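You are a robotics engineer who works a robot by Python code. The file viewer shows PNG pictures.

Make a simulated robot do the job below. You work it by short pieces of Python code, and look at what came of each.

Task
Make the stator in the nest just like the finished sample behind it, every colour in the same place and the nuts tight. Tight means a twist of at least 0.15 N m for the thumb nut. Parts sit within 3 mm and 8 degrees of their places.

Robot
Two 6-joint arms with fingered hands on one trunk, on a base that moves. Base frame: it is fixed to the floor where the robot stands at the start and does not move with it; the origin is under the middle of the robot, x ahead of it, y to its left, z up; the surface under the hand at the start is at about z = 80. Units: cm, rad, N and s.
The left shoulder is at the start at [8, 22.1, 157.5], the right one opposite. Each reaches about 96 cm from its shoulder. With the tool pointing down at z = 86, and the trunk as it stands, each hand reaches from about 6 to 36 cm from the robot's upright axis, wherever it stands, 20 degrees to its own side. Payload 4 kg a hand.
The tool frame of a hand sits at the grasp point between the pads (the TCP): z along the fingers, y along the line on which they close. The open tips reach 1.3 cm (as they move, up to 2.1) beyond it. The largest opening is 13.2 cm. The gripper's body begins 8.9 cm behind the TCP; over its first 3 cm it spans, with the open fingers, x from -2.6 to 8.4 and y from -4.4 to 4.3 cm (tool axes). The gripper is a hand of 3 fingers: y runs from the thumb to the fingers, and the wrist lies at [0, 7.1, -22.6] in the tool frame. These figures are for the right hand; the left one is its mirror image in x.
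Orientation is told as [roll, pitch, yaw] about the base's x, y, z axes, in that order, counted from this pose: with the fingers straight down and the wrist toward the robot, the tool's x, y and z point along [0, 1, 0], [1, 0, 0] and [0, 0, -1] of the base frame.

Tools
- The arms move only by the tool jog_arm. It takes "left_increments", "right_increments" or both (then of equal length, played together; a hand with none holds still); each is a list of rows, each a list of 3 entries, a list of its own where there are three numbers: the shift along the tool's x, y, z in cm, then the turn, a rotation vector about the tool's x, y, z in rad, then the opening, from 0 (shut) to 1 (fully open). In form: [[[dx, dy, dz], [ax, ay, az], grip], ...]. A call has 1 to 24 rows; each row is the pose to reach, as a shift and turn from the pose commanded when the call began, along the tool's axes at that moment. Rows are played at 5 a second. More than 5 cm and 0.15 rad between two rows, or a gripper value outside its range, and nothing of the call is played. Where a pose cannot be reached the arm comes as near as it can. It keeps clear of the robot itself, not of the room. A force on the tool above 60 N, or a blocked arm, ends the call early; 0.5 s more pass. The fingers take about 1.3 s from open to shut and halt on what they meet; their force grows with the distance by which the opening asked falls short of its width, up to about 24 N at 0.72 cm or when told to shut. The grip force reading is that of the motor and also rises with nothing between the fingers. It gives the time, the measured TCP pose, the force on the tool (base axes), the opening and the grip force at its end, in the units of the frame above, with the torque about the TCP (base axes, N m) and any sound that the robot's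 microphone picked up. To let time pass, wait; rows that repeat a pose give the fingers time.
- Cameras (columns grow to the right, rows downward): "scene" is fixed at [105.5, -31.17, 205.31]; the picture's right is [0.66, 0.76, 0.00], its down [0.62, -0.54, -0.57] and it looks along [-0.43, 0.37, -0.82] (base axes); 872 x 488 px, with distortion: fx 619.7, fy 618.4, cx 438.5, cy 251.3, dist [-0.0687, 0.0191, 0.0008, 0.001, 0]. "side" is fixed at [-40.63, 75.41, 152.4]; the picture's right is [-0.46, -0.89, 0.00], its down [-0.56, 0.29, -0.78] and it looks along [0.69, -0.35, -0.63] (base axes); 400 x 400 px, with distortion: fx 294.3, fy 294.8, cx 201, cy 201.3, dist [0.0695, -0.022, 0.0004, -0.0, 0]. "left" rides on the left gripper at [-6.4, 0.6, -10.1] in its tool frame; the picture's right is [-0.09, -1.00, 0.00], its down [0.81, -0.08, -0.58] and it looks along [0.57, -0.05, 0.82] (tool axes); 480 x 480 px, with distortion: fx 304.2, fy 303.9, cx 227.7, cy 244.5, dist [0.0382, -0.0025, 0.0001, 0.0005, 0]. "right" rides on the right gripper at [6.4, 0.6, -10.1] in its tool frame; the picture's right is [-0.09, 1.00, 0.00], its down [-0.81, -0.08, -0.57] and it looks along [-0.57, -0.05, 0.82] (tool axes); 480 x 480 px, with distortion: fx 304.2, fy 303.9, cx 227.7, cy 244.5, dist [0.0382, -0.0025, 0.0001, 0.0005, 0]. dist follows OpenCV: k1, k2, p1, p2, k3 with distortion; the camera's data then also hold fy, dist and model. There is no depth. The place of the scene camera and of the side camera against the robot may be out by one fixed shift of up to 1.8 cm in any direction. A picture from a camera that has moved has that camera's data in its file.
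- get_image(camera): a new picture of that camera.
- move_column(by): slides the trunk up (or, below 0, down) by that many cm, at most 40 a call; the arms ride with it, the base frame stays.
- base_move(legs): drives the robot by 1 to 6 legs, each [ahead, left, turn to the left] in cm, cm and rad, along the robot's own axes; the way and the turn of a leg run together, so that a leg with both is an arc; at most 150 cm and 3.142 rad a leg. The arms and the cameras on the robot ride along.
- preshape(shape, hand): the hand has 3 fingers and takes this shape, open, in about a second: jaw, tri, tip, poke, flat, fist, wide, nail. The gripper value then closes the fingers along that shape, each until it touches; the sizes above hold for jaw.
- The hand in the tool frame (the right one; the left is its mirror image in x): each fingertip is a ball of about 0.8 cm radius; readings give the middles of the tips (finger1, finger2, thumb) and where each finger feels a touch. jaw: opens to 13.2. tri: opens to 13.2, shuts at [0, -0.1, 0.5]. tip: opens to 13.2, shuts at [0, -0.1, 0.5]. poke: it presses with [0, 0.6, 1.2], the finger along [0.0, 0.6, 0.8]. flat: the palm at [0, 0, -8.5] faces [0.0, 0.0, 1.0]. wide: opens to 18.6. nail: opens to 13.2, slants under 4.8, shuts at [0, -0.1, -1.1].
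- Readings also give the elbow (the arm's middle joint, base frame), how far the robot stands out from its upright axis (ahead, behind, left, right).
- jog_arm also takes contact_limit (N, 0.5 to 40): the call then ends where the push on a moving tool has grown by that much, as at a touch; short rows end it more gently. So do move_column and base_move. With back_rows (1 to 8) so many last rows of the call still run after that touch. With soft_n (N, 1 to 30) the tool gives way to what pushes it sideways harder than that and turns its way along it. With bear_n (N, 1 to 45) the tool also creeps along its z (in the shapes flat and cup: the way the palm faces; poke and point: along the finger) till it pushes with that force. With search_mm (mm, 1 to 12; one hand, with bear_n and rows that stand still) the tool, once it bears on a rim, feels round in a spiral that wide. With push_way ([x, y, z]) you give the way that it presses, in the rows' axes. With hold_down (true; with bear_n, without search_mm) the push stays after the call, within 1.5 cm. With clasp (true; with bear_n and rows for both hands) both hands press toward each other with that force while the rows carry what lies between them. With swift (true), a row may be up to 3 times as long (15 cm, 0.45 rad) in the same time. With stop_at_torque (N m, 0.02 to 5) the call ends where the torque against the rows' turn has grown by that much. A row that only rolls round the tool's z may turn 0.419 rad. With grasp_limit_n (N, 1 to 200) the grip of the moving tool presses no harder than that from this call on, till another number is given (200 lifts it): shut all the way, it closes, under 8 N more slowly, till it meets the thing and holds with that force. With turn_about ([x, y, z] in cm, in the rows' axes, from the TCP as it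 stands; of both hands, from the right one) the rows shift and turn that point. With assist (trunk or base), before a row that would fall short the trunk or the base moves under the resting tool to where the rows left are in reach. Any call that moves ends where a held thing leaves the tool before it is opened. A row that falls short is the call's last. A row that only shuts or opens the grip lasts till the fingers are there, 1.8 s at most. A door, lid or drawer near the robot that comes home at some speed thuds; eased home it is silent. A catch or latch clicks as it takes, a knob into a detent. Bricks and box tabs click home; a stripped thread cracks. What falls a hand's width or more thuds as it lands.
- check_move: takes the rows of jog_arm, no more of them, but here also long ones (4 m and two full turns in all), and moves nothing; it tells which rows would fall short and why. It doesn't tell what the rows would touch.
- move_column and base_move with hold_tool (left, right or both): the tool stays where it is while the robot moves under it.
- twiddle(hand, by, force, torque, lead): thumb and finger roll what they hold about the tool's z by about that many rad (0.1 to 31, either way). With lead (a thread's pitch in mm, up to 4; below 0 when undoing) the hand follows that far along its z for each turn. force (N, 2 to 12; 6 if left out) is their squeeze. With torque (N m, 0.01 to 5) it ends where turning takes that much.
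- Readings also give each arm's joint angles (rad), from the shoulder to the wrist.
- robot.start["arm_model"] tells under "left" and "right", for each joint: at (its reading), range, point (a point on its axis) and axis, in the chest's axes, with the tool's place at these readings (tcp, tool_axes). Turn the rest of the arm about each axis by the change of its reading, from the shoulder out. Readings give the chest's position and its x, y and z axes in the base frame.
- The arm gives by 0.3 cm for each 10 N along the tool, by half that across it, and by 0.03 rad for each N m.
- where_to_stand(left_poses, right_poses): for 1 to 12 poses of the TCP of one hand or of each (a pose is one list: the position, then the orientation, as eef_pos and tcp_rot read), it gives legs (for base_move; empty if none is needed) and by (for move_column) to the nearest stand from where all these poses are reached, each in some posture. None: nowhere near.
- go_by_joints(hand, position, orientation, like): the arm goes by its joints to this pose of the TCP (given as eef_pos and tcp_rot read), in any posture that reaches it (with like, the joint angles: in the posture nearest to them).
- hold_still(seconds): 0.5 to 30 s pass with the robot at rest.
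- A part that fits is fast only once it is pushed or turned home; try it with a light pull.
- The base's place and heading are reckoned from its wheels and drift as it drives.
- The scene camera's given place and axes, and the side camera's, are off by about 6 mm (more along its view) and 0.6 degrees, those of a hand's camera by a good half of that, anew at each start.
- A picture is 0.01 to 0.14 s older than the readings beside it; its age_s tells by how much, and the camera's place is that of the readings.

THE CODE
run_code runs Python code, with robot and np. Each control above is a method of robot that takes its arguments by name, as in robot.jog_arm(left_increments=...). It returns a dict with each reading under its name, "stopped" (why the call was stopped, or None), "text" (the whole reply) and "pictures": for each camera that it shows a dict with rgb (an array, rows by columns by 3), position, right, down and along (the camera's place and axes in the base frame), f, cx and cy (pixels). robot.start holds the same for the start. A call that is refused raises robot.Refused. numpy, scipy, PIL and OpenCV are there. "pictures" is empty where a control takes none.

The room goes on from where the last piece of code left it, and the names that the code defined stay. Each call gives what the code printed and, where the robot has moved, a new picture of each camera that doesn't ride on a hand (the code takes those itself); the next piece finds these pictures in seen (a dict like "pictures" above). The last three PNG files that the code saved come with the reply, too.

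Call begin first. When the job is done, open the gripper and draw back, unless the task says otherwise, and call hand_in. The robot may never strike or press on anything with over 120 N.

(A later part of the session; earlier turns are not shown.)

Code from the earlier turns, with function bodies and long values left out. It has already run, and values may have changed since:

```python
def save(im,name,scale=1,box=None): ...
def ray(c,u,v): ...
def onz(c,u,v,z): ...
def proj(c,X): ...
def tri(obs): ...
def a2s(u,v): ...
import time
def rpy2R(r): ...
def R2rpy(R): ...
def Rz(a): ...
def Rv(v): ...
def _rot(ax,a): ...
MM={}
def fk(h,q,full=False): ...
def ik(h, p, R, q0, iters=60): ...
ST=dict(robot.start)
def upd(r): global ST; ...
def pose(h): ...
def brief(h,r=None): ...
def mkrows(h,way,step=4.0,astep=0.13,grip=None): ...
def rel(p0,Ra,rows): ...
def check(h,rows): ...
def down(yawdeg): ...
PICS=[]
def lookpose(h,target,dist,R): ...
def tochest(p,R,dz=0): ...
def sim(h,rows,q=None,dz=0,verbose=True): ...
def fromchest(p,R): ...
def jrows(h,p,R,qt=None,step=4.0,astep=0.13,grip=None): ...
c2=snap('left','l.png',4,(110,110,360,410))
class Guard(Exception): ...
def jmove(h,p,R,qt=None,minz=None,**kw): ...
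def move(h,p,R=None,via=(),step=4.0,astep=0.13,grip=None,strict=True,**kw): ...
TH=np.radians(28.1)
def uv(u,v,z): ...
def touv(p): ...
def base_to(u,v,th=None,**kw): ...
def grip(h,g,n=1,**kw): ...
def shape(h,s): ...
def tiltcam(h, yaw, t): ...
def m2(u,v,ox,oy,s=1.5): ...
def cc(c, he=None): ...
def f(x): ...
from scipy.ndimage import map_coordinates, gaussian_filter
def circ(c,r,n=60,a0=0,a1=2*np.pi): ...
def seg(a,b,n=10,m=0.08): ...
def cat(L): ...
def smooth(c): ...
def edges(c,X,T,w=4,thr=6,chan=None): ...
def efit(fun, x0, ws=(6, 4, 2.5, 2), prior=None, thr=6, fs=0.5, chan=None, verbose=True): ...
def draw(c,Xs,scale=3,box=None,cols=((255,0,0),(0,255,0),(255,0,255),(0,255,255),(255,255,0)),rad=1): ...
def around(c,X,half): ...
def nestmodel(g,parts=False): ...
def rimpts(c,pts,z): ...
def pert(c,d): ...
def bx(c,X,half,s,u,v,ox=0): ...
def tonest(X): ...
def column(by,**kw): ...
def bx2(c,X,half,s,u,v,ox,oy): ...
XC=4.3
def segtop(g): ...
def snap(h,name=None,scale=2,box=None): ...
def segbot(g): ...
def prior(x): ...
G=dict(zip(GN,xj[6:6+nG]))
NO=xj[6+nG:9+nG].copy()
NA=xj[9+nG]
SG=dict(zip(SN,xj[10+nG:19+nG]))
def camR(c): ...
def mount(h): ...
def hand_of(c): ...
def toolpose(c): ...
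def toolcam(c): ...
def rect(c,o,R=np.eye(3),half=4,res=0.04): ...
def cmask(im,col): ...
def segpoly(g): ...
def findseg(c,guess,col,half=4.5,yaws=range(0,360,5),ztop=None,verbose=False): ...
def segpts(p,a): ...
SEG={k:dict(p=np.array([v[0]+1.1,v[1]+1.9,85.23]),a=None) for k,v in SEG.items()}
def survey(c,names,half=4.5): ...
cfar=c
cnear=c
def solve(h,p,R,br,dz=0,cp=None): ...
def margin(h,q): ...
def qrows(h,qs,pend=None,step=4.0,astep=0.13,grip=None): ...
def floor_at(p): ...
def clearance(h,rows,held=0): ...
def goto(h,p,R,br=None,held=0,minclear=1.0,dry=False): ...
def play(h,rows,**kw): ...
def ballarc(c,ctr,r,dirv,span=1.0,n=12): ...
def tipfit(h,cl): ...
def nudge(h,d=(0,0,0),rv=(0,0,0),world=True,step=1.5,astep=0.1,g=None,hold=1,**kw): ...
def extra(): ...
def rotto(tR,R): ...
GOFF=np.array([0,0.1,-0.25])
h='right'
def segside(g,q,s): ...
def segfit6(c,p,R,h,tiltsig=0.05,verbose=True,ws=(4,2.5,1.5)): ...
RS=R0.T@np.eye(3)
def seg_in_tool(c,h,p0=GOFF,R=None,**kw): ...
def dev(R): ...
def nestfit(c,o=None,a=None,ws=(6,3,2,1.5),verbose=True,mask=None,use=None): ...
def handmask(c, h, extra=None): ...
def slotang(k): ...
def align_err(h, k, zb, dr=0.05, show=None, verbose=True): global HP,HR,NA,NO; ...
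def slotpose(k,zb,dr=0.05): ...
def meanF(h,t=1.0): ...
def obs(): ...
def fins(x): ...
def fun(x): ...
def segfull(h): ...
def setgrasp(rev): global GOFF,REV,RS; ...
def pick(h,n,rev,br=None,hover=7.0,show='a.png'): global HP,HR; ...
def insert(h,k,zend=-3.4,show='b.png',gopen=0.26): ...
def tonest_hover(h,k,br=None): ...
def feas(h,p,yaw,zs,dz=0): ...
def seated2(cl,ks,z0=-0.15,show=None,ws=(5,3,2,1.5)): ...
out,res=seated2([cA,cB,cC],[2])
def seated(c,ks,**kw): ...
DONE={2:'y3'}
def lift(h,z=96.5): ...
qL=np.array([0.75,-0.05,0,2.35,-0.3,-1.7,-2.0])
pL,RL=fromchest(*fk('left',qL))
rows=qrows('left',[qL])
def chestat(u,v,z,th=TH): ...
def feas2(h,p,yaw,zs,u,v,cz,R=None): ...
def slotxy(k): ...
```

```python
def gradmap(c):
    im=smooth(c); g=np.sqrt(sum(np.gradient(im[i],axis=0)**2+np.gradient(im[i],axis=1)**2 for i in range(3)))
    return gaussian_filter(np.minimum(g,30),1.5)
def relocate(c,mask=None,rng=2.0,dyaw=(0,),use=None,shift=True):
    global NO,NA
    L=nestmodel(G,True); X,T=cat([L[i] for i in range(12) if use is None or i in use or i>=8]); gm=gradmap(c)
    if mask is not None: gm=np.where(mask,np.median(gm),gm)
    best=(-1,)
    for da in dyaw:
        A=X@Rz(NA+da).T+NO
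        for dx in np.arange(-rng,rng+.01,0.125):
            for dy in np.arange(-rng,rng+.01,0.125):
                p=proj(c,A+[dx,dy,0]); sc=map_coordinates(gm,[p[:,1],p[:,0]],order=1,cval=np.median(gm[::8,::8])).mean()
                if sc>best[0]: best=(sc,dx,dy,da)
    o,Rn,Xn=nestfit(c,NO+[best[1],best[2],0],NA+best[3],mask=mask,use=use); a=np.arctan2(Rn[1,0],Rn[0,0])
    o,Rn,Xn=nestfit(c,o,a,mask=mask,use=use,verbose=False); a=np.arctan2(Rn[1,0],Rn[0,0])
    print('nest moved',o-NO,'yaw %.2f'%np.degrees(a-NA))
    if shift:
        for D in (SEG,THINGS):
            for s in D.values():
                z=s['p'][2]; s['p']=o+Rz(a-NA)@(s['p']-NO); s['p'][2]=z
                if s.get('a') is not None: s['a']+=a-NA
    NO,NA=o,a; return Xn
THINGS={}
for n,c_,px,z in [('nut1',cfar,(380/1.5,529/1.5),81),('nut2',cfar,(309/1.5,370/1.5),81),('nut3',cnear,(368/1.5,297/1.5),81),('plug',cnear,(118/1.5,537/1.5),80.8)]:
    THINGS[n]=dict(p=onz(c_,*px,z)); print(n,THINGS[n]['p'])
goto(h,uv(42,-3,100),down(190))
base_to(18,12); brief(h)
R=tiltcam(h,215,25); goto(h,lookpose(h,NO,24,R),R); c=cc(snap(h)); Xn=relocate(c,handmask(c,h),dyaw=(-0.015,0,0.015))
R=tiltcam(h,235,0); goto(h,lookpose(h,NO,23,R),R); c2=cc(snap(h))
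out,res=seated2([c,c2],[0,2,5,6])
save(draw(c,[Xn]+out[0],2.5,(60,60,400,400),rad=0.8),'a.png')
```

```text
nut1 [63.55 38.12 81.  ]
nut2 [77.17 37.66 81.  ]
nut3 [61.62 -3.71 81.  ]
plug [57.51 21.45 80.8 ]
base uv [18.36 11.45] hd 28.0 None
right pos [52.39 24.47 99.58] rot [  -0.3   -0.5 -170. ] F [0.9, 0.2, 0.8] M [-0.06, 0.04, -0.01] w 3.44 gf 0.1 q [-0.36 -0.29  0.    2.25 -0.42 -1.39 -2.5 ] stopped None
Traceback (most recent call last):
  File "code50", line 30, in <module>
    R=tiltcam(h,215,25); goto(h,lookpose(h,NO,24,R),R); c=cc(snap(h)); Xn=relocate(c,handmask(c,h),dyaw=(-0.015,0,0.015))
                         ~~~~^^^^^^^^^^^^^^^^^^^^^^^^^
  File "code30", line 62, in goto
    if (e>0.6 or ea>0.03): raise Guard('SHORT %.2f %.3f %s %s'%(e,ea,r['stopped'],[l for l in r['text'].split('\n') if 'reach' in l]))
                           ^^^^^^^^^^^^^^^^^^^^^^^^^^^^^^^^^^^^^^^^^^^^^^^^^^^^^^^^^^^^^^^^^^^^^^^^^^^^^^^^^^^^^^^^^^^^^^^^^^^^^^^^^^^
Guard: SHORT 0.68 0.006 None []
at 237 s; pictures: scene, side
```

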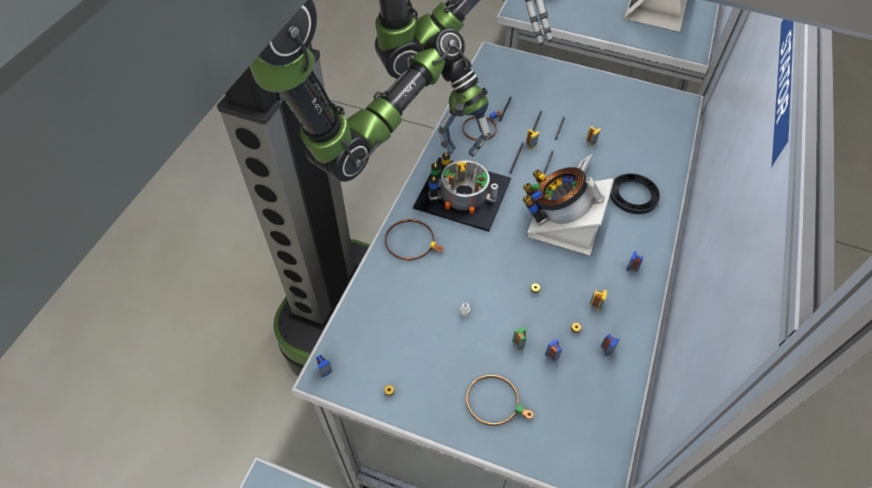

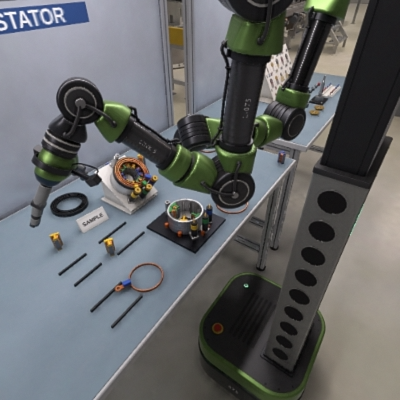

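```python
brief(h)
_goto=goto
def goto(h,p,R,**kw):
    try: return _goto(h,p,R,**kw)
    except Guard as e:
        m=str(e)
        if m.startswith('SHORT') and m.endswith('None []') and float(m.split()[1])<1.5 and float(m.split()[2])<0.05:
            upd(robot.hold_still(seconds=0.5)); return move(h,p,R)
        raise
upd(robot.hold_still(seconds=0.5)); brief(h)
c=cc(snap(h)); Xn=relocate(c,handmask(c,h),dyaw=(-0.015,0,0.015))
R=tiltcam(h,235,0); goto(h,lookpose(h,NO,23,R),R); c2=cc(snap(h))
out,res=seated2([c,c2],[0,2,5,6])
save(draw(c,[Xn]+out[0],2.5,(60,60,400,400),rad=0.8),'a.png')
```

```text
right pos [31.6  42.77 99.11] rot [  25.     0.3 -144.9] F [-0.3, 0.3, -0.4] M [0.0, 0.02, 0.01] w 3.44 gf 0.0 q [-1.26  0.16  0.    1.68 -0.83 -1.78 -2.38] stopped None
right pos [31.58 42.79 99.13] rot [  25.3    0.3 -145. ] F [-0.1, 0.3, 0.5] M [-0.01, 0.02, 0.01] w 3.44 gf 0.0 q [-1.26  0.16  0.    1.68 -0.83 -1.78 -2.38] stopped None
fit n=207 inl=0.95 med=0.14
nest moved [-0.15  0.31 -0.1 ] yaw 0.07
slot 0 rad,tan,z [-0.09  0.05  0.02] yaw 0.5
slot 2 rad,tan,z [ 0.05  0.   -0.07] yaw 0.0
slot 5 rad,tan,z [ 0.1   0.01 -0.05] yaw 1.5
slot 6 rad,tan,z [ 0.08 -0.02 -0.01] yaw -2.4
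at 239 s; pictures: scene, side, a.png
```

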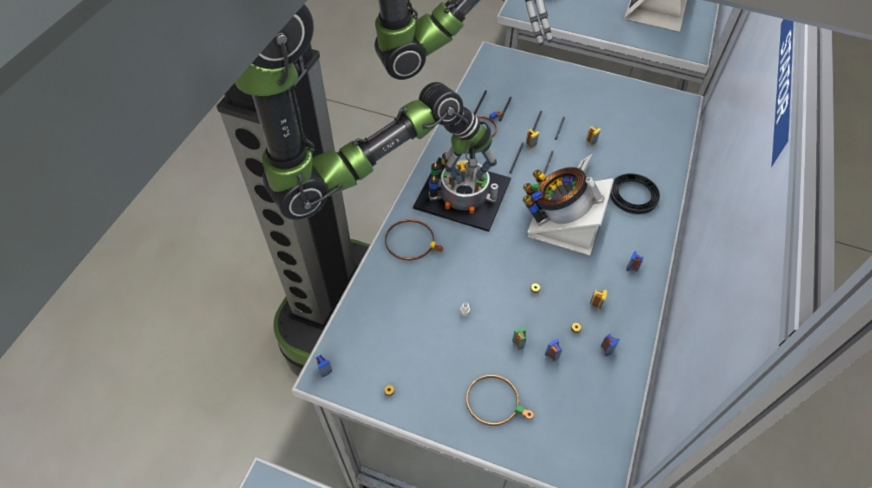

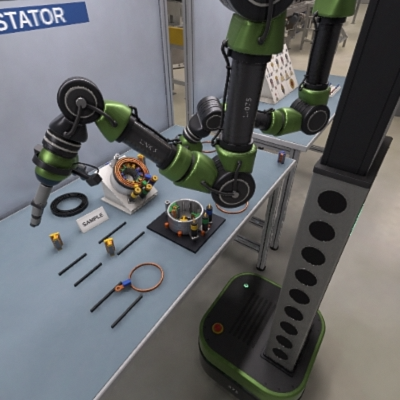

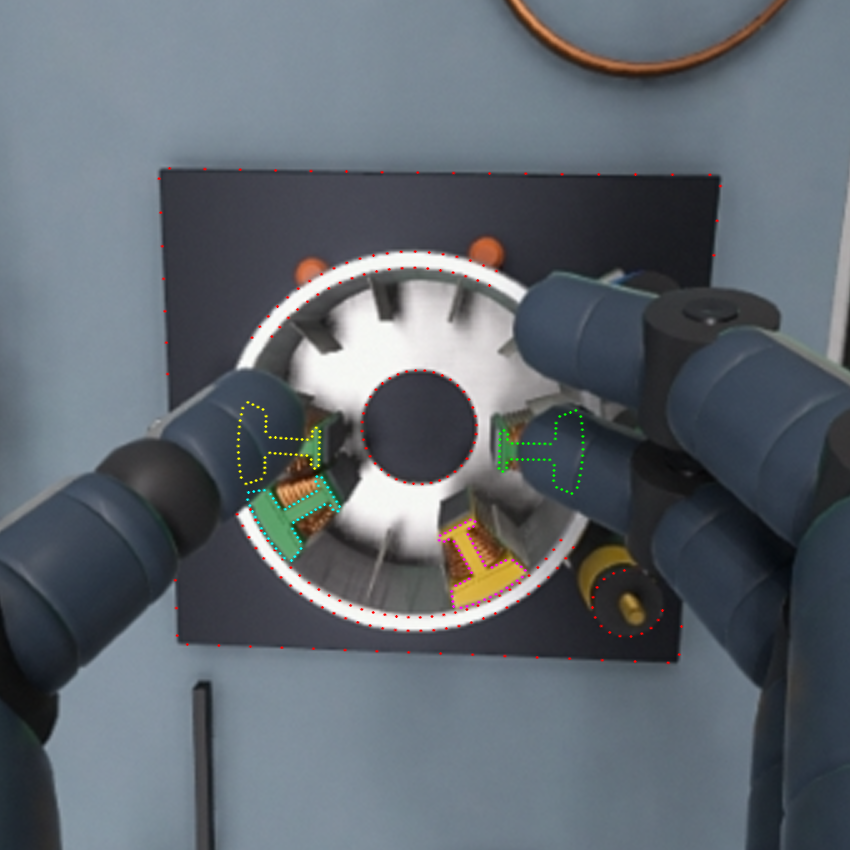

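```python
goto(h,uv(58,-3,97),down(190))
pick(h,'g1',False,br=-1)
lift(h); goto(h,uv(56,0,97),down(195),held=5); tonest_hover(h,11,br=-1); brief(h); insert(h,11,zend=-2.4,gopen=0.25); DONE[11]='g1'
```

```text
before [ 0.06  0.07 -0.14] [-0.72 -0.19 -0.38]
held [ 0.05  0.02 -0.06] [ 0.58 -0.35 -0.29] w 2.3 gf 10.1 ['right_touch: [[1.11, 1.14, 0.5], [-1.09, 1.25, 0.46], [0.05, -1.42, 0.27]]']
right pos [28.92 41.78 93.15] rot [   0.1   -0.9 -121.4] F [0.1, -0.6, -1.9] M [-0.01, 0.0, 0.03] w 2.3 gf 10.3 q [-1.16 -0.14  0.    1.92 -0.41 -1.22 -2.48] stopped None
hover [-0.05 -0.13  1.11]
hover [-0.27 -0.01  0.33] held [0.01 0.02 0.02] [ 0.59 -0.26 -0.76]
dip [-0.27  0.06 -0.23]
try 0 [ 0.16 -0.06 -0.21] -> [ 0.14 -0.07 -1.08] F [-0.16 -0.08 -1.15]
down [ 0.06 -0.09 -2.39] F [ 0.17 -0.09 -1.29] ['right_touch: [[1.11, 1.27, 0.45], [-1.1, 1.25, 0.47], [0.08, -1.39, 0.29]]']
['left_mean force: [0.29, -0.1, 0.02]', 'right_mean force: [-0.24, 0.25, -0.72]']
slot 11 rad,tan,z [0.06 0.53 1.29] yaw 1.1
at 268 s; pictures: scene, side, a.png, b.png
```

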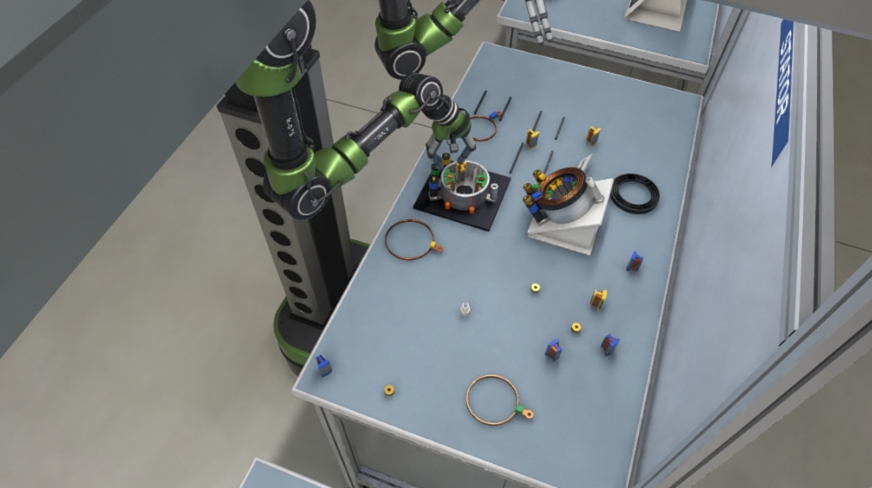

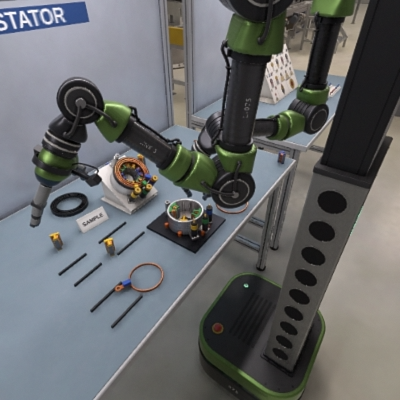

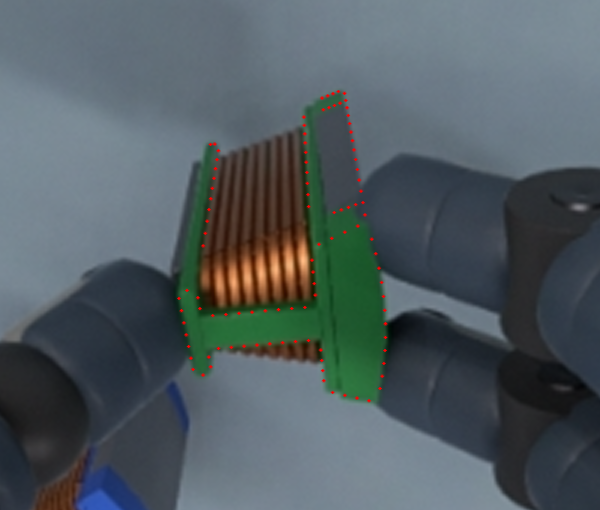

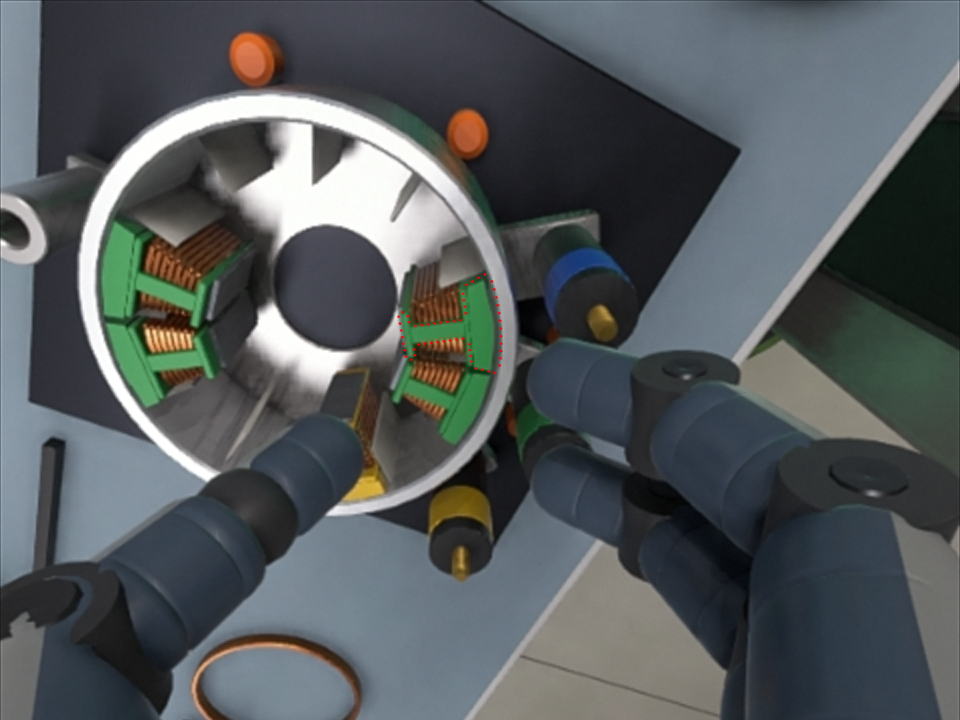

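```python
def seated(c,ks,**kw):
    o,Rn,_=nestfit(c,mask=handmask(c,hand_of(c)),verbose=False)
    X,T=segtop(SG); out=[]
    for k in ks:
        Rs=Rn@Rz(slotang(k))
        def fun(x): return [(c,X@Rs.T+o+Rs@np.array([XC+x[0],0,x[1]]),T@Rs.T)]
        x=efit(fun,[0.03,-0.05],(4,2.5,1.5),verbose=False)
        print('slot',k,'rad,z',x); out.append(fun(x)[0][1])
    return out
seated(cc(PICS[-1]),[11,0,5,6])
def chest_to(z,**kw):
    d=z-ST['chest position'][2]
    if abs(d)>0.5: column(float(d),**kw)
lift(h,97); goto(h,uv(66,-2,103),down(195)); chest_to(141.5)
print(feas(h,SEG['y4']['p'],212,(85,91)))
pick(h,'y4',True,br=-1,hover=5.5)
```

```text
slot 11 rad,z [-0.07 -0.14]
slot 0 rad,z [-0.07 -0.12]
slot 5 rad,z [0.06 0.01]
slot 6 rad,z [0.04 0.  ]
chest z 141.61 None
[-1.    0.09]
before [-0.05 -0.01 -0.35] [-0.07  0.    0.19]
before [ 0.04 -0.16 -0.22] [0.03 0.08 0.26]
held [ 0.09 -0.03 -0.29] [3.04 0.36 3.16] w 1.94 gf 10.0 ['right_touch: [[0.55, 1.55, 0.48], [-0.64, 1.77, 0.57], [0.04, -0.99, 0.45]]']
at 283 s; pictures: scene, side, a.png
```

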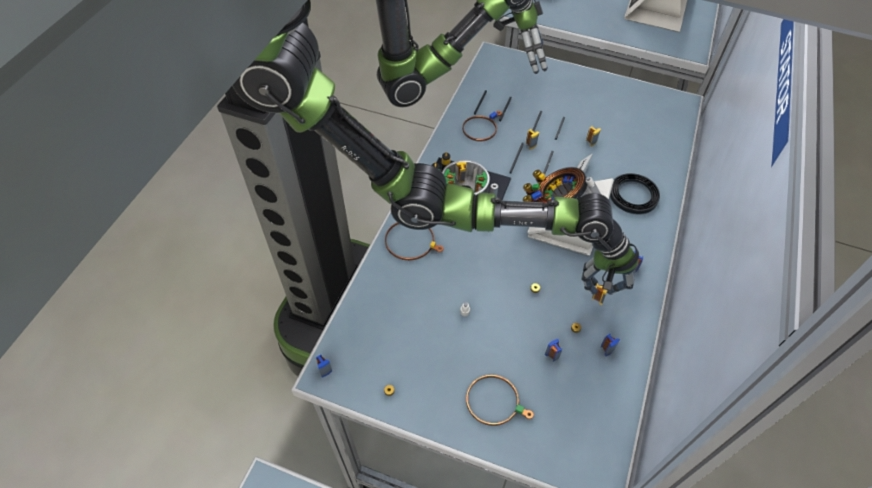

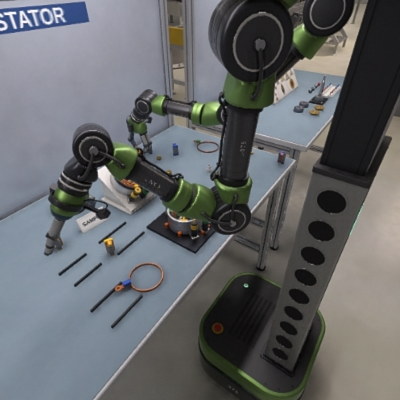

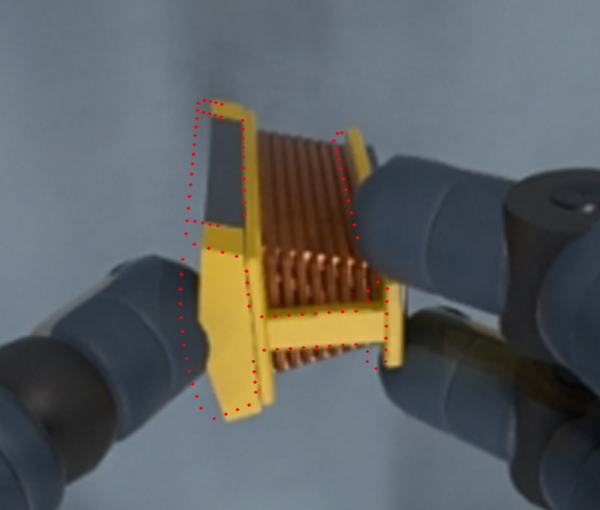

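```python
def escore(c,X,T,tol=0.8):
    e,n,ok=edges(c,X,T,1.5,5); r=np.abs(((proj(c,X)-e)*n).sum(1)); return float((ok*np.exp(-0.5*(r/tol)**2)).mean())
def seg_in_tool(c,h,p0=None,R=None,verbose=False,wide=True):
    t=toolcam(c); p0=np.array(GOFF if p0 is None else p0,float); R=RS if R is None else R; X,T=segfull(h); cand=[]
    for dy in np.arange(-0.4,0.41,0.05):
        for ax in np.radians(np.arange(-5,5.1,1.0)):
            Rr=Rv([ax,0,0])@R; cand.append((escore(t,X@Rr.T+p0+[0,dy,0],T@Rr.T,1.2),dy,ax))
    cand.sort(reverse=True); best=(-1,)
    for _,dy,ax in [(0,0,0)]+cand[:3]:
        p,Rr=segfit6(t,p0+[0,dy,0],Rv([ax,0,0])@R,h,tiltsig=0.03,verbose=False,ws=(2.5,1.5)); sc=escore(t,X@Rr.T+p,T@Rr.T)
        if sc>best[0]: best=(sc,p,Rr)
    global HSC; HSC=best[0]
    return best[1],best[2]
t0=time.time(); c=cc(snap(h)); HP,HR=seg_in_tool(c,h); print(HP,dev(HR),HSC,time.time()-t0)
save(draw(toolcam(c),segfull(h)[0]@HR.T+HP,3,(130,120,330,290)),'a.png')
```

```text
[ 0.01  0.19 -0.18] [2.63 0.96 1.36] 0.836487962569454 0.8902521133422852
at 283 s; pictures: a.png
```

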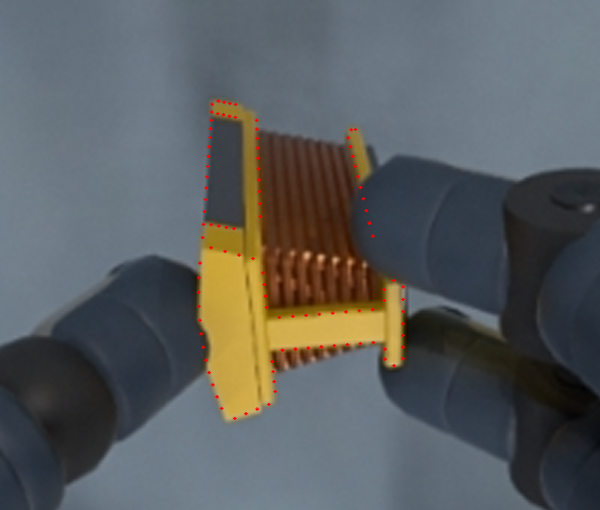

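```python
chest_to(151); goto(h,uv(58,-1,97),down(190),held=5); tonest_hover(h,7,br=-1); brief(h); insert(h,7); DONE[7]='y4'
```

```text
chest z 150.75 None
right pos [35.65 45.32 92.88] rot [  -0.8   -2.7 -180. ] F [0.1, -0.5, -1.6] M [0.01, 0.0, -0.01] w 2.05 gf 9.8 q [-1.04  0.09  0.    1.65 -0.65 -1.67 -1.69] stopped None
hover [-0.14  0.46  1.  ]
hover [-0.11  0.12  0.32] held [ 0.    0.13 -0.13] [ 1.1  -0.84  1.23]
dip [-0.04 -0.16 -0.27]
STOP: stopped in row 3 (right hand): the force on the tool changed by as much as was asked; the commanded pose now lies on the row's line, as far along as the tool got
try 0 [ 0.03 -0.07 -0.23] -> [ 0.13  0.12 -0.27] F [-0.93  0.02 -0.73]
STOP: stopped in row 6 (right hand): the force on the tool changed by as much as was asked; the commanded pose now lies on the row's line, as far along as the tool got
try 1 [0.22 0.16 0.01] -> [ 0.16 -0.11 -0.08] F [-1.25 -0.23 -0.62]
STOP: stopped in row 8 (right hand): the force on the tool changed by as much as was asked; the commanded pose now lies on the row's line, as far along as the tool got
try 2 [ 0.24 -0.25  0.26] -> [ 0.1   0.21 -0.25] F [-1.36 -0.06 -0.32]
STOP: stopped in row 5 (right hand): the force on the tool changed by as much as was asked; the commanded pose now lies on the row's line, as far along as the tool got
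try 3 [0.3  0.21 0.09] -> [ 0.12 -0.1  -0.08] F [-0.68 -0.03 -1.42]
STOP: stopped in row 7 (right hand): the force on the tool changed by as much as was asked; the commanded pose now lies on the row's line, as far along as the tool got
try 4 [ 0.22 -0.2   0.22] -> [ 0.12  0.13 -0.07] F [-1.    0.32 -1.05]
STOP: stopped in row 6 (right hand): the force on the tool changed by as much as was asked; the commanded pose now lies on the row's line, as far along as the tool got
try 5 [0.22 0.21 0.14] -> [ 0.17 -0.04 -0.14] F [-1.56  0.05 -0.58]
fit n=153 inl=0.82 med=0.32
nest [31.08 45.28 86.72] 29.01 held [ 0.    0.13 -0.12] [0.7  0.1  1.08] | bottom(rad,tan,z) [ 0.28 -0.1   0.19] rot err [ 0.8  -0.41  0.03]
Traceback (most recent call last):
  File "code55", line 2, in <module>
    chest_to(151); goto(h,uv(58,-1,97),down(190),held=5); tonest_hover(h,7,br=-1); brief(h); insert(h,7); DONE[7]='y4'
                                                                                             ~~~~~~^^^^^
  File "code42", line 56, in insert
    if not ok: align_err(h,k,0,show=show); raise Guard('did not enter')
                                           ^^^^^^^^^^^^^^^^^^^^^^^^^^^^
Guard: did not enter
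at 312 s; pictures: scene, side, b.png
```

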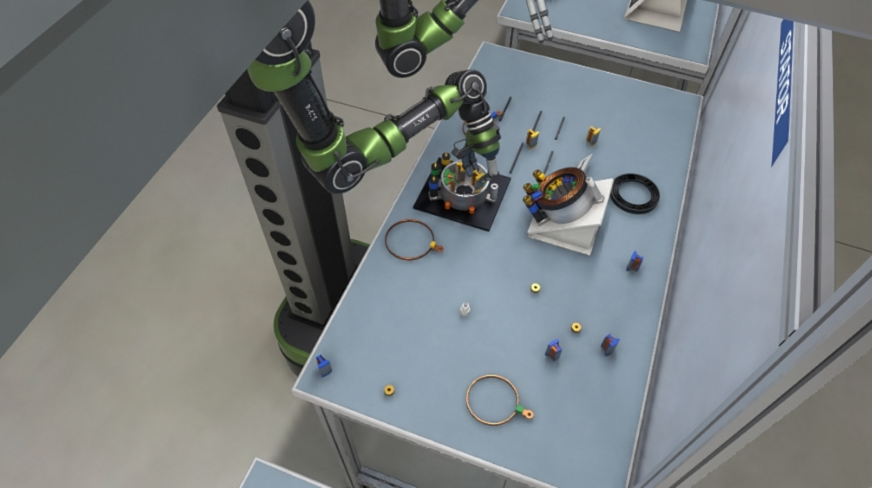

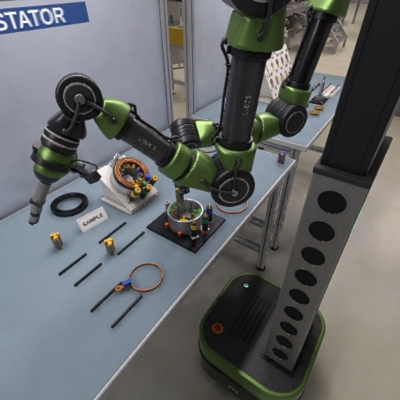

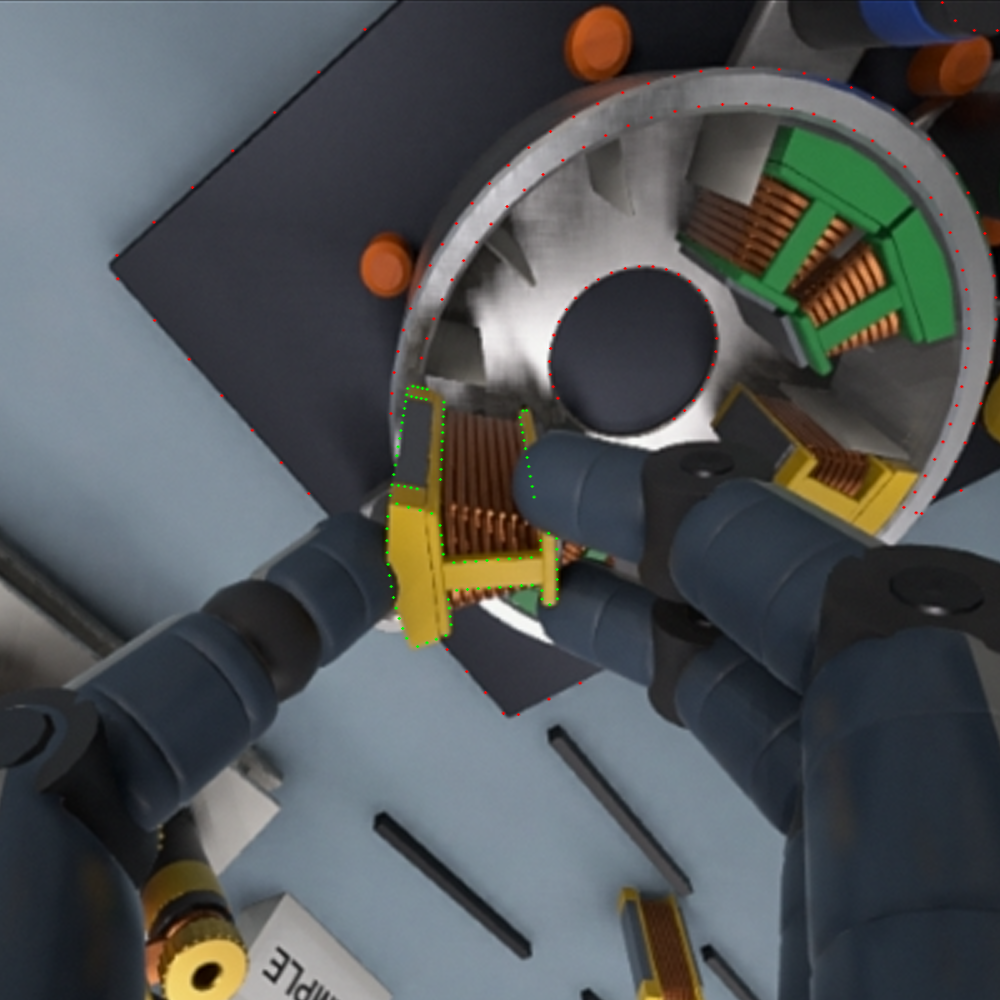

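```python
def quiet(f,*a,**k):
    import io,contextlib
    with contextlib.redirect_stdout(io.StringIO()): return f(*a,**k)
def settle_at(h,k,rad,tan,zb,tol=0.06,n=4):
    for i in range(n):
        d,rv,eb,Rs=align_err(h,k,zb,dr=rad,verbose=False); d=d+Rs@[0,tan,0]
        err=eb-[rad,tan,zb]
        if abs(err[0])<tol*1.3 and abs(err[1])<tol and abs(err[2])<0.2 and np.linalg.norm(rv)<0.015: break
        if i==n-1: break
        nudge(h,d*(1 if i==0 else 0.8),rv*(1 if i==0 else 0.8))
    return eb,Rs
def insert(h,k,zend=-3.4,show='b.png',gopen=0.26,offs=(0,0,-0.07,0.07),rin=-0.1):
    ok=False
    for tr,off in enumerate(offs):
        eb,Rs=settle_at(h,k,rin,off,0.3)
        if np.abs(eb-[rin,off,0.3]).max()>0.25: align_err(h,k,0,show=show); raise Guard('not converging %s'%eb)
        r=quiet(nudge,h,Rs@[rin-eb[0],off-eb[1],-0.3-eb[2]]*[1,1,1],step=0.1,contact_limit=3)
        d,rv,e1,Rs=align_err(h,k,0,verbose=False); msg='try %d hover %s dip %s%s'%(tr,eb,e1,' touch' if r['stopped'] else '')
        if not r['stopped']:
            nudge(h,Rs@[0.1-e1[0],0.7*(off-e1[1]),0],step=0.2)
            r=quiet(nudge,h,[0,0,-1.0-e1[2]],step=0.1,contact_limit=3.5); F=meanF(h,0.5)
            d,rv,e2,Rs=align_err(h,k,-1,verbose=False); msg+=' -> %s F %s%s'%(e2,Rs.T@F,' touch' if r['stopped'] else '')
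            if not r['stopped'] and F[2]<0.6: ok=True
        else: e2=e1
        print(msg,'held',HP,dev(HR),round(HSC,2))
        if ok: break
        nudge(h,[0,0,0.35-e2[2]])
    if not ok: align_err(h,k,0,show=show); raise Guard('did not enter')
    r=nudge(h,Rs@[-0.05,0,zend-e2[2]],step=0.3,contact_limit=5); F=meanF(h,0.5)
    d,rv,e3,Rs=align_err(h,k,zend,verbose=False,show=show); print('down',e3,'F',Rs.T@F)
    if e3[2]>-2.0: raise Guard('stuck high')
    if r['stopped']: nudge(h,[0,0,0.3])
    grip(h,gopen,2); nudge(h,[0,0,4],contact_limit=5); print([l for l in extra() if 'force:' not in l])
    c=cc(snap(h)); X=seated(c,[k]); save(draw(c,X,1.6,(0,0,480,330),rad=0.7),show)
nudge(h,[0,0,0.3]); insert(h,7); DONE[7]='y4'
```

```text
try 0 hover [-0.04  0.    0.28] dip [-0.11  0.02 -0.27] -> [ 0.15 -0.08 -0.86] F [-0.54  0.31 -0.76] held [ 0.03  0.13 -0.13] [ 2.04 -1.66  2.21] 0.62
down [ 0.5   0.06 -3.22] F [ 0.05 -0.09 -1.87]
[]
slot 7 rad,z [ 0.08 -0.12]
at 324 s; pictures: scene, side, b.png
```

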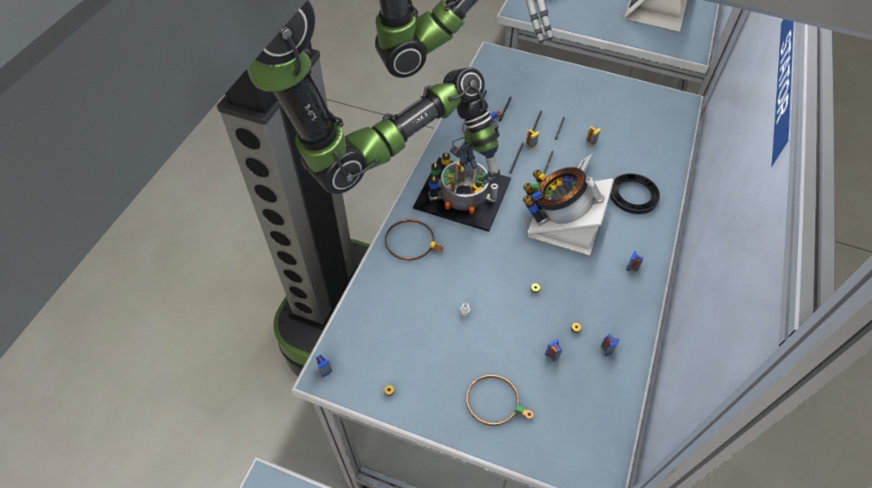

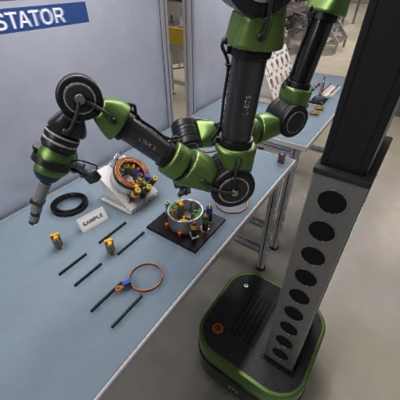

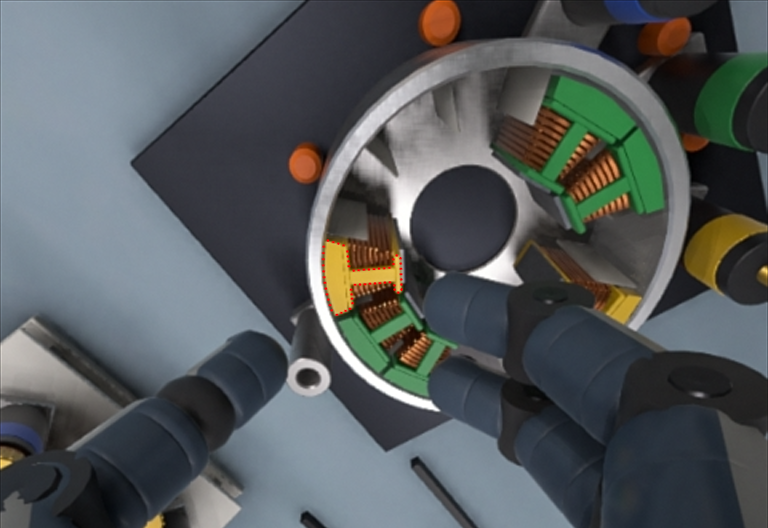

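```python
lift(h,97); goto(h,uv(64,-5,97),down(185))
print(feas(h,SEG['b3']['p'],170,(85,92)))
pick(h,'b3',False,br=-1,hover=6)
lift(h,95); goto(h,uv(64,-6,97),down(170),held=5)
rows=goto(h,uv(58,-2,97),down(-70),br=1,held=5,dry=True); print('max tilt',max(np.degrees(np.arccos(-r_[1][2,2])) for r_ in rows))
```

```text
[0.66 0.66]
before [ 0.02  0.07 -0.25] [0.22 0.   0.28]
held [-0.02  0.16 -0.25] [1.63 0.63 0.69] w 2.3 gf 9.7 ['right_touch: [[1.2, 1.46, 0.44], [-0.97, 1.38, 0.5], [0.0, -1.28, 0.36]]']
rows 36 clear 6.1 qt [-0.04 -0.17  0.    2.04  0.69 -1.68  1.9 ]
max tilt 41.64074310415734
at 339 s; pictures: scene, side, a.png
```

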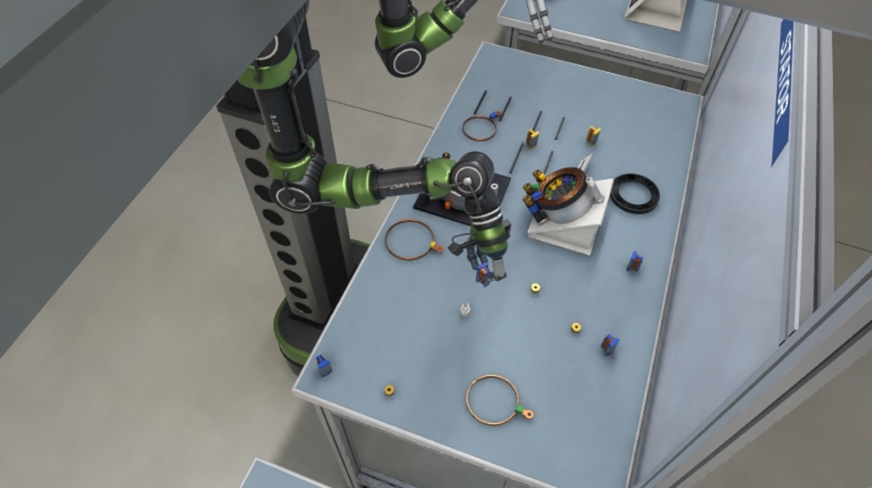

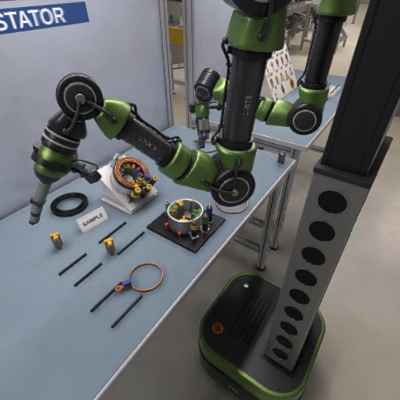

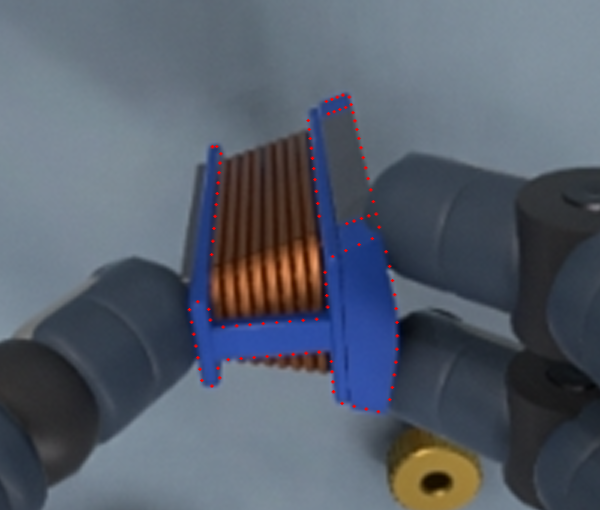

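```python
def recheck(h):
    global HP,HR
    c=cc(snap(h)); HP,HR=seg_in_tool(c,h,HP,HR); print('held',HP,dev(HR),round(HSC,2),ST[h+'_grip_width'])
    if HSC<0.55: save(draw(toolcam(c),segfull(h)[0]@HR.T+HP,3,(130,120,330,290)),'a.png'); raise Guard('poor hold fit')
goto(h,uv(58,-2,97),down(-70),br=1,held=5); recheck(h)
goto(h,uv(50,6,97),down(-65),held=5)
tonest_hover(h,9,br=1); brief(h); insert(h,9); DONE[9]='b3'
```

```text
held [-0.07  0.09 -0.22] [0.22 3.08 0.74] 0.79 2.37
right pos [33.25 41.65 93.04] rot [ -2.9  -0.2 -60.2] F [0.1, -0.3, -0.5] M [0.02, 0.01, 0.01] w 2.32 gf 10.3 q [-0.79 -0.1   0.    1.86  0.53 -1.3   2.33] stopped None
try 0 hover [-0.09  0.01  0.37] dip [-0.17 -0.08 -0.35] -> [ 0.03 -0.07 -1.  ] F [-0.47  0.1  -1.48] held [-0.03  0.1  -0.22] [1.22 1.97 1.26] 0.77
down [ 0.05 -0.12 -3.47] F [-1.45 -1.24 -0.73]
[]
slot 9 rad,z [-0.09 -0.07]
at 362 s; pictures: scene, side, b.png
```

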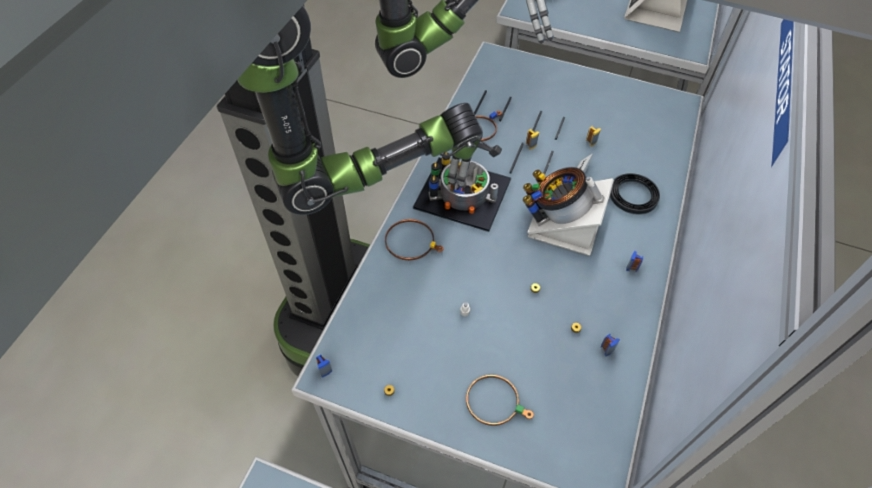

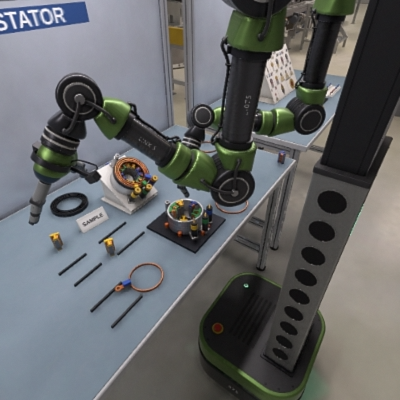

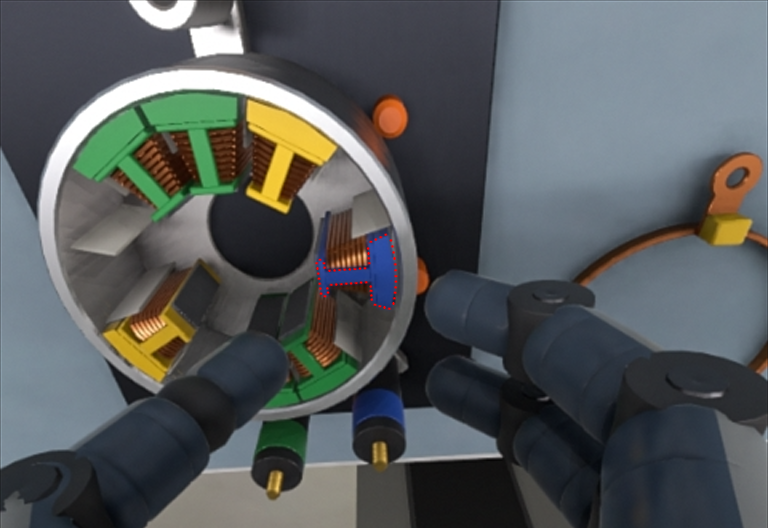

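```python
def flip(h,p,yaw1,held=0,dry=False):
    p0,Ra=pose(h); q=np.array(ST[h+'_joint angles']); y0=np.degrees(R2rpy(Ra)[2]); p=np.array(p,float)
    sh,_=fromchest(MM[h]['pt'][0],np.eye(3)); al=lambda P:np.degrees(np.arctan2(P[1]-sh[1],P[0]-sh[0]))
    wrap=lambda a:(a+180)%360-180
    sg=-1 if h=='right' else 1
    a0=wrap(y0-al(p0)); a1=wrap(yaw1-al(p))
    if np.sign(a0)!=np.sign(q[6])*sg and abs(a0)>120: a0-=360*np.sign(a0)
    N=int(abs(a1-a0)/6)+2; S=np.linspace(0,1,N+1); tl=[]; W=[]
    for s in S:
        P=p0+(p-p0)*s; a=al(P); yw=a+a0+(a1-a0)*s; ax=np.array([np.sin(np.radians(a)),-np.cos(np.radians(a)),0])
        for t in np.radians(np.arange(0,61,2.5)):
            q2,e=ik(h,*tochest(P,Rv(ax*t)@down(yw)),q,25)
            if e<0.05 and q2[5]>-1.9: break
        q=q2; tl.append(t); W.append((P,yw,ax))
    tl=np.array(tl); tl=np.array([max(tl[j]-0.06*abs(i-j) for j in range(len(tl))) for i in range(len(tl))]).clip(0); tl[-1]=0 if tl[-1]<0.1 else tl[-1]
    rows=mkrows(h,[(P,Rv(ax*t)@down(yw)) for (P,yw,ax),t in list(zip(W,tl))[1:]])
    e,qs=sim(h,rows,verbose=False); cl=clearance(h,rows,held)
    print('flip rows',len(rows),'tilt %.0f'%np.degrees(tl.max()),'err %.2f clear %.1f'%(e,cl),'q1 min %.2f'%qs[:,1].min())
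    if dry: return
    if e>0.1 or cl<1: raise Guard('flip not ok')
    play(h,rows)
    if np.linalg.norm(pose(h)[0]-p)>1.5: raise Guard('flip short '+str(extra()))
lift(h,97); goto(h,uv(60,-8,96),down(-70))
flip(h,uv(62,-8,96),170)
brief(h)
goto(h,uv(72,-6,102),down(176)); chest_to(141)
print(feas(h,SEG['b2']['p'],176,(85,90.5)))
pick(h,'b2',True,br=-1,hover=5)
```

```text
flip rows 41 tilt 38 err 0.00 clear 7.7 q1 min -0.30
right pos [58.27 22.4  95.89] rot [ -0.2   0.3 169.8] F [-0.8, 0.8, 0.2] M [-0.01, 0.0, 0.01] w 3.36 gf 0.0 q [-0.23 -0.19  0.    2.02 -0.54 -1.37 -2.26] stopped None
chest z 141.1 None
[0.27 0.27]
before [ 0.06  0.03 -0.25] [-0.02  0.02  0.34]
held [-0.02  0.17 -0.27] [ 1.87 -0.31  2.12] w 2.05 gf 10.0 ['right_touch: [[0.6, 1.62, 0.5], [-0.74, 1.64, 0.54], [-0.07, -1.03, 0.4]]']
at 388 s; pictures: scene, side, a.png
```

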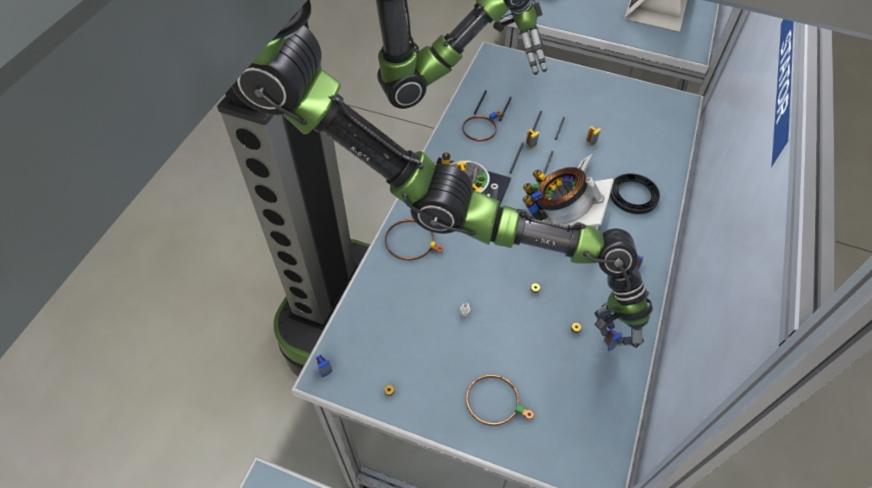

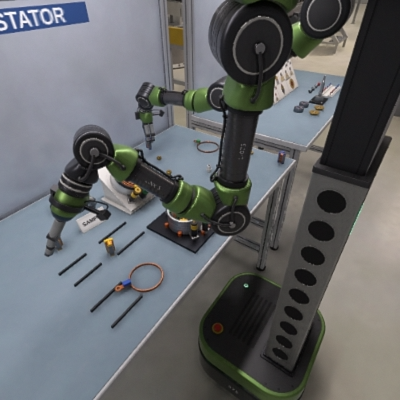

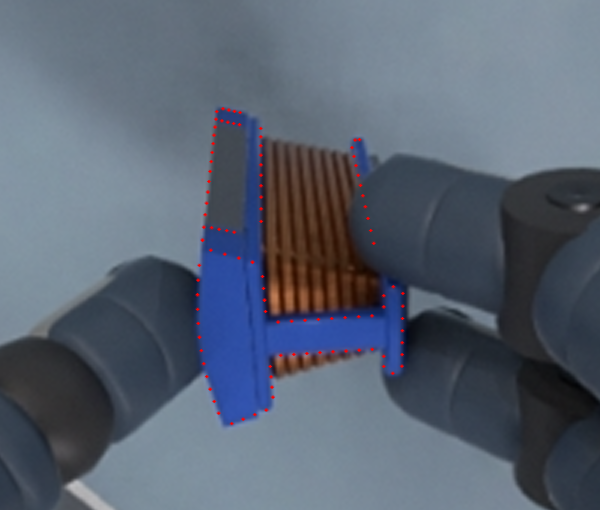

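```python
nudge(h,[0,0,2.5]); move(h,uv(72,-8,90),down(170)); chest_to(158.3); move(h,uv(64,-8,93),down(165))
flip(h,uv(62,-8,93),-70,held=5); recheck(h)
goto(h,uv(50,6,97),down(-65),held=5)
tonest_hover(h,3,br=1); brief(h); insert(h,3); DONE[3]='b2'
```

```text
chest z 158.19 None
flip rows 41 tilt 22 err 0.00 clear 2.5 q1 min -0.11
held [-0.02  0.08 -0.16] [-0.85 -1.59  2.2 ] 0.73 1.93
right pos [28.65 49.39 93.18] rot [  1.5   0.8 -58.4] F [-0.5, -1.5, -1.1] M [0.0, -0.01, 0.02] w 2.0 gf 10.1 q [-0.98  0.05  0.    1.48  0.48 -0.98  2.32] stopped None
try 0 hover [-0.14 -0.05  0.32] dip [-0.22 -0.1  -0.31] -> [ 0.09  0.05 -1.03] F [-0.51  0.54 -1.13] held [ 0.04  0.18 -0.24] [ 0.46 -2.39  2.01] 0.76
down [ 0.07  0.1  -3.5 ] F [-0.08  0.37 -0.85]
[]
slot 3 rad,z [-0.13 -0.11]
at 421 s; pictures: scene, side, b.png
```

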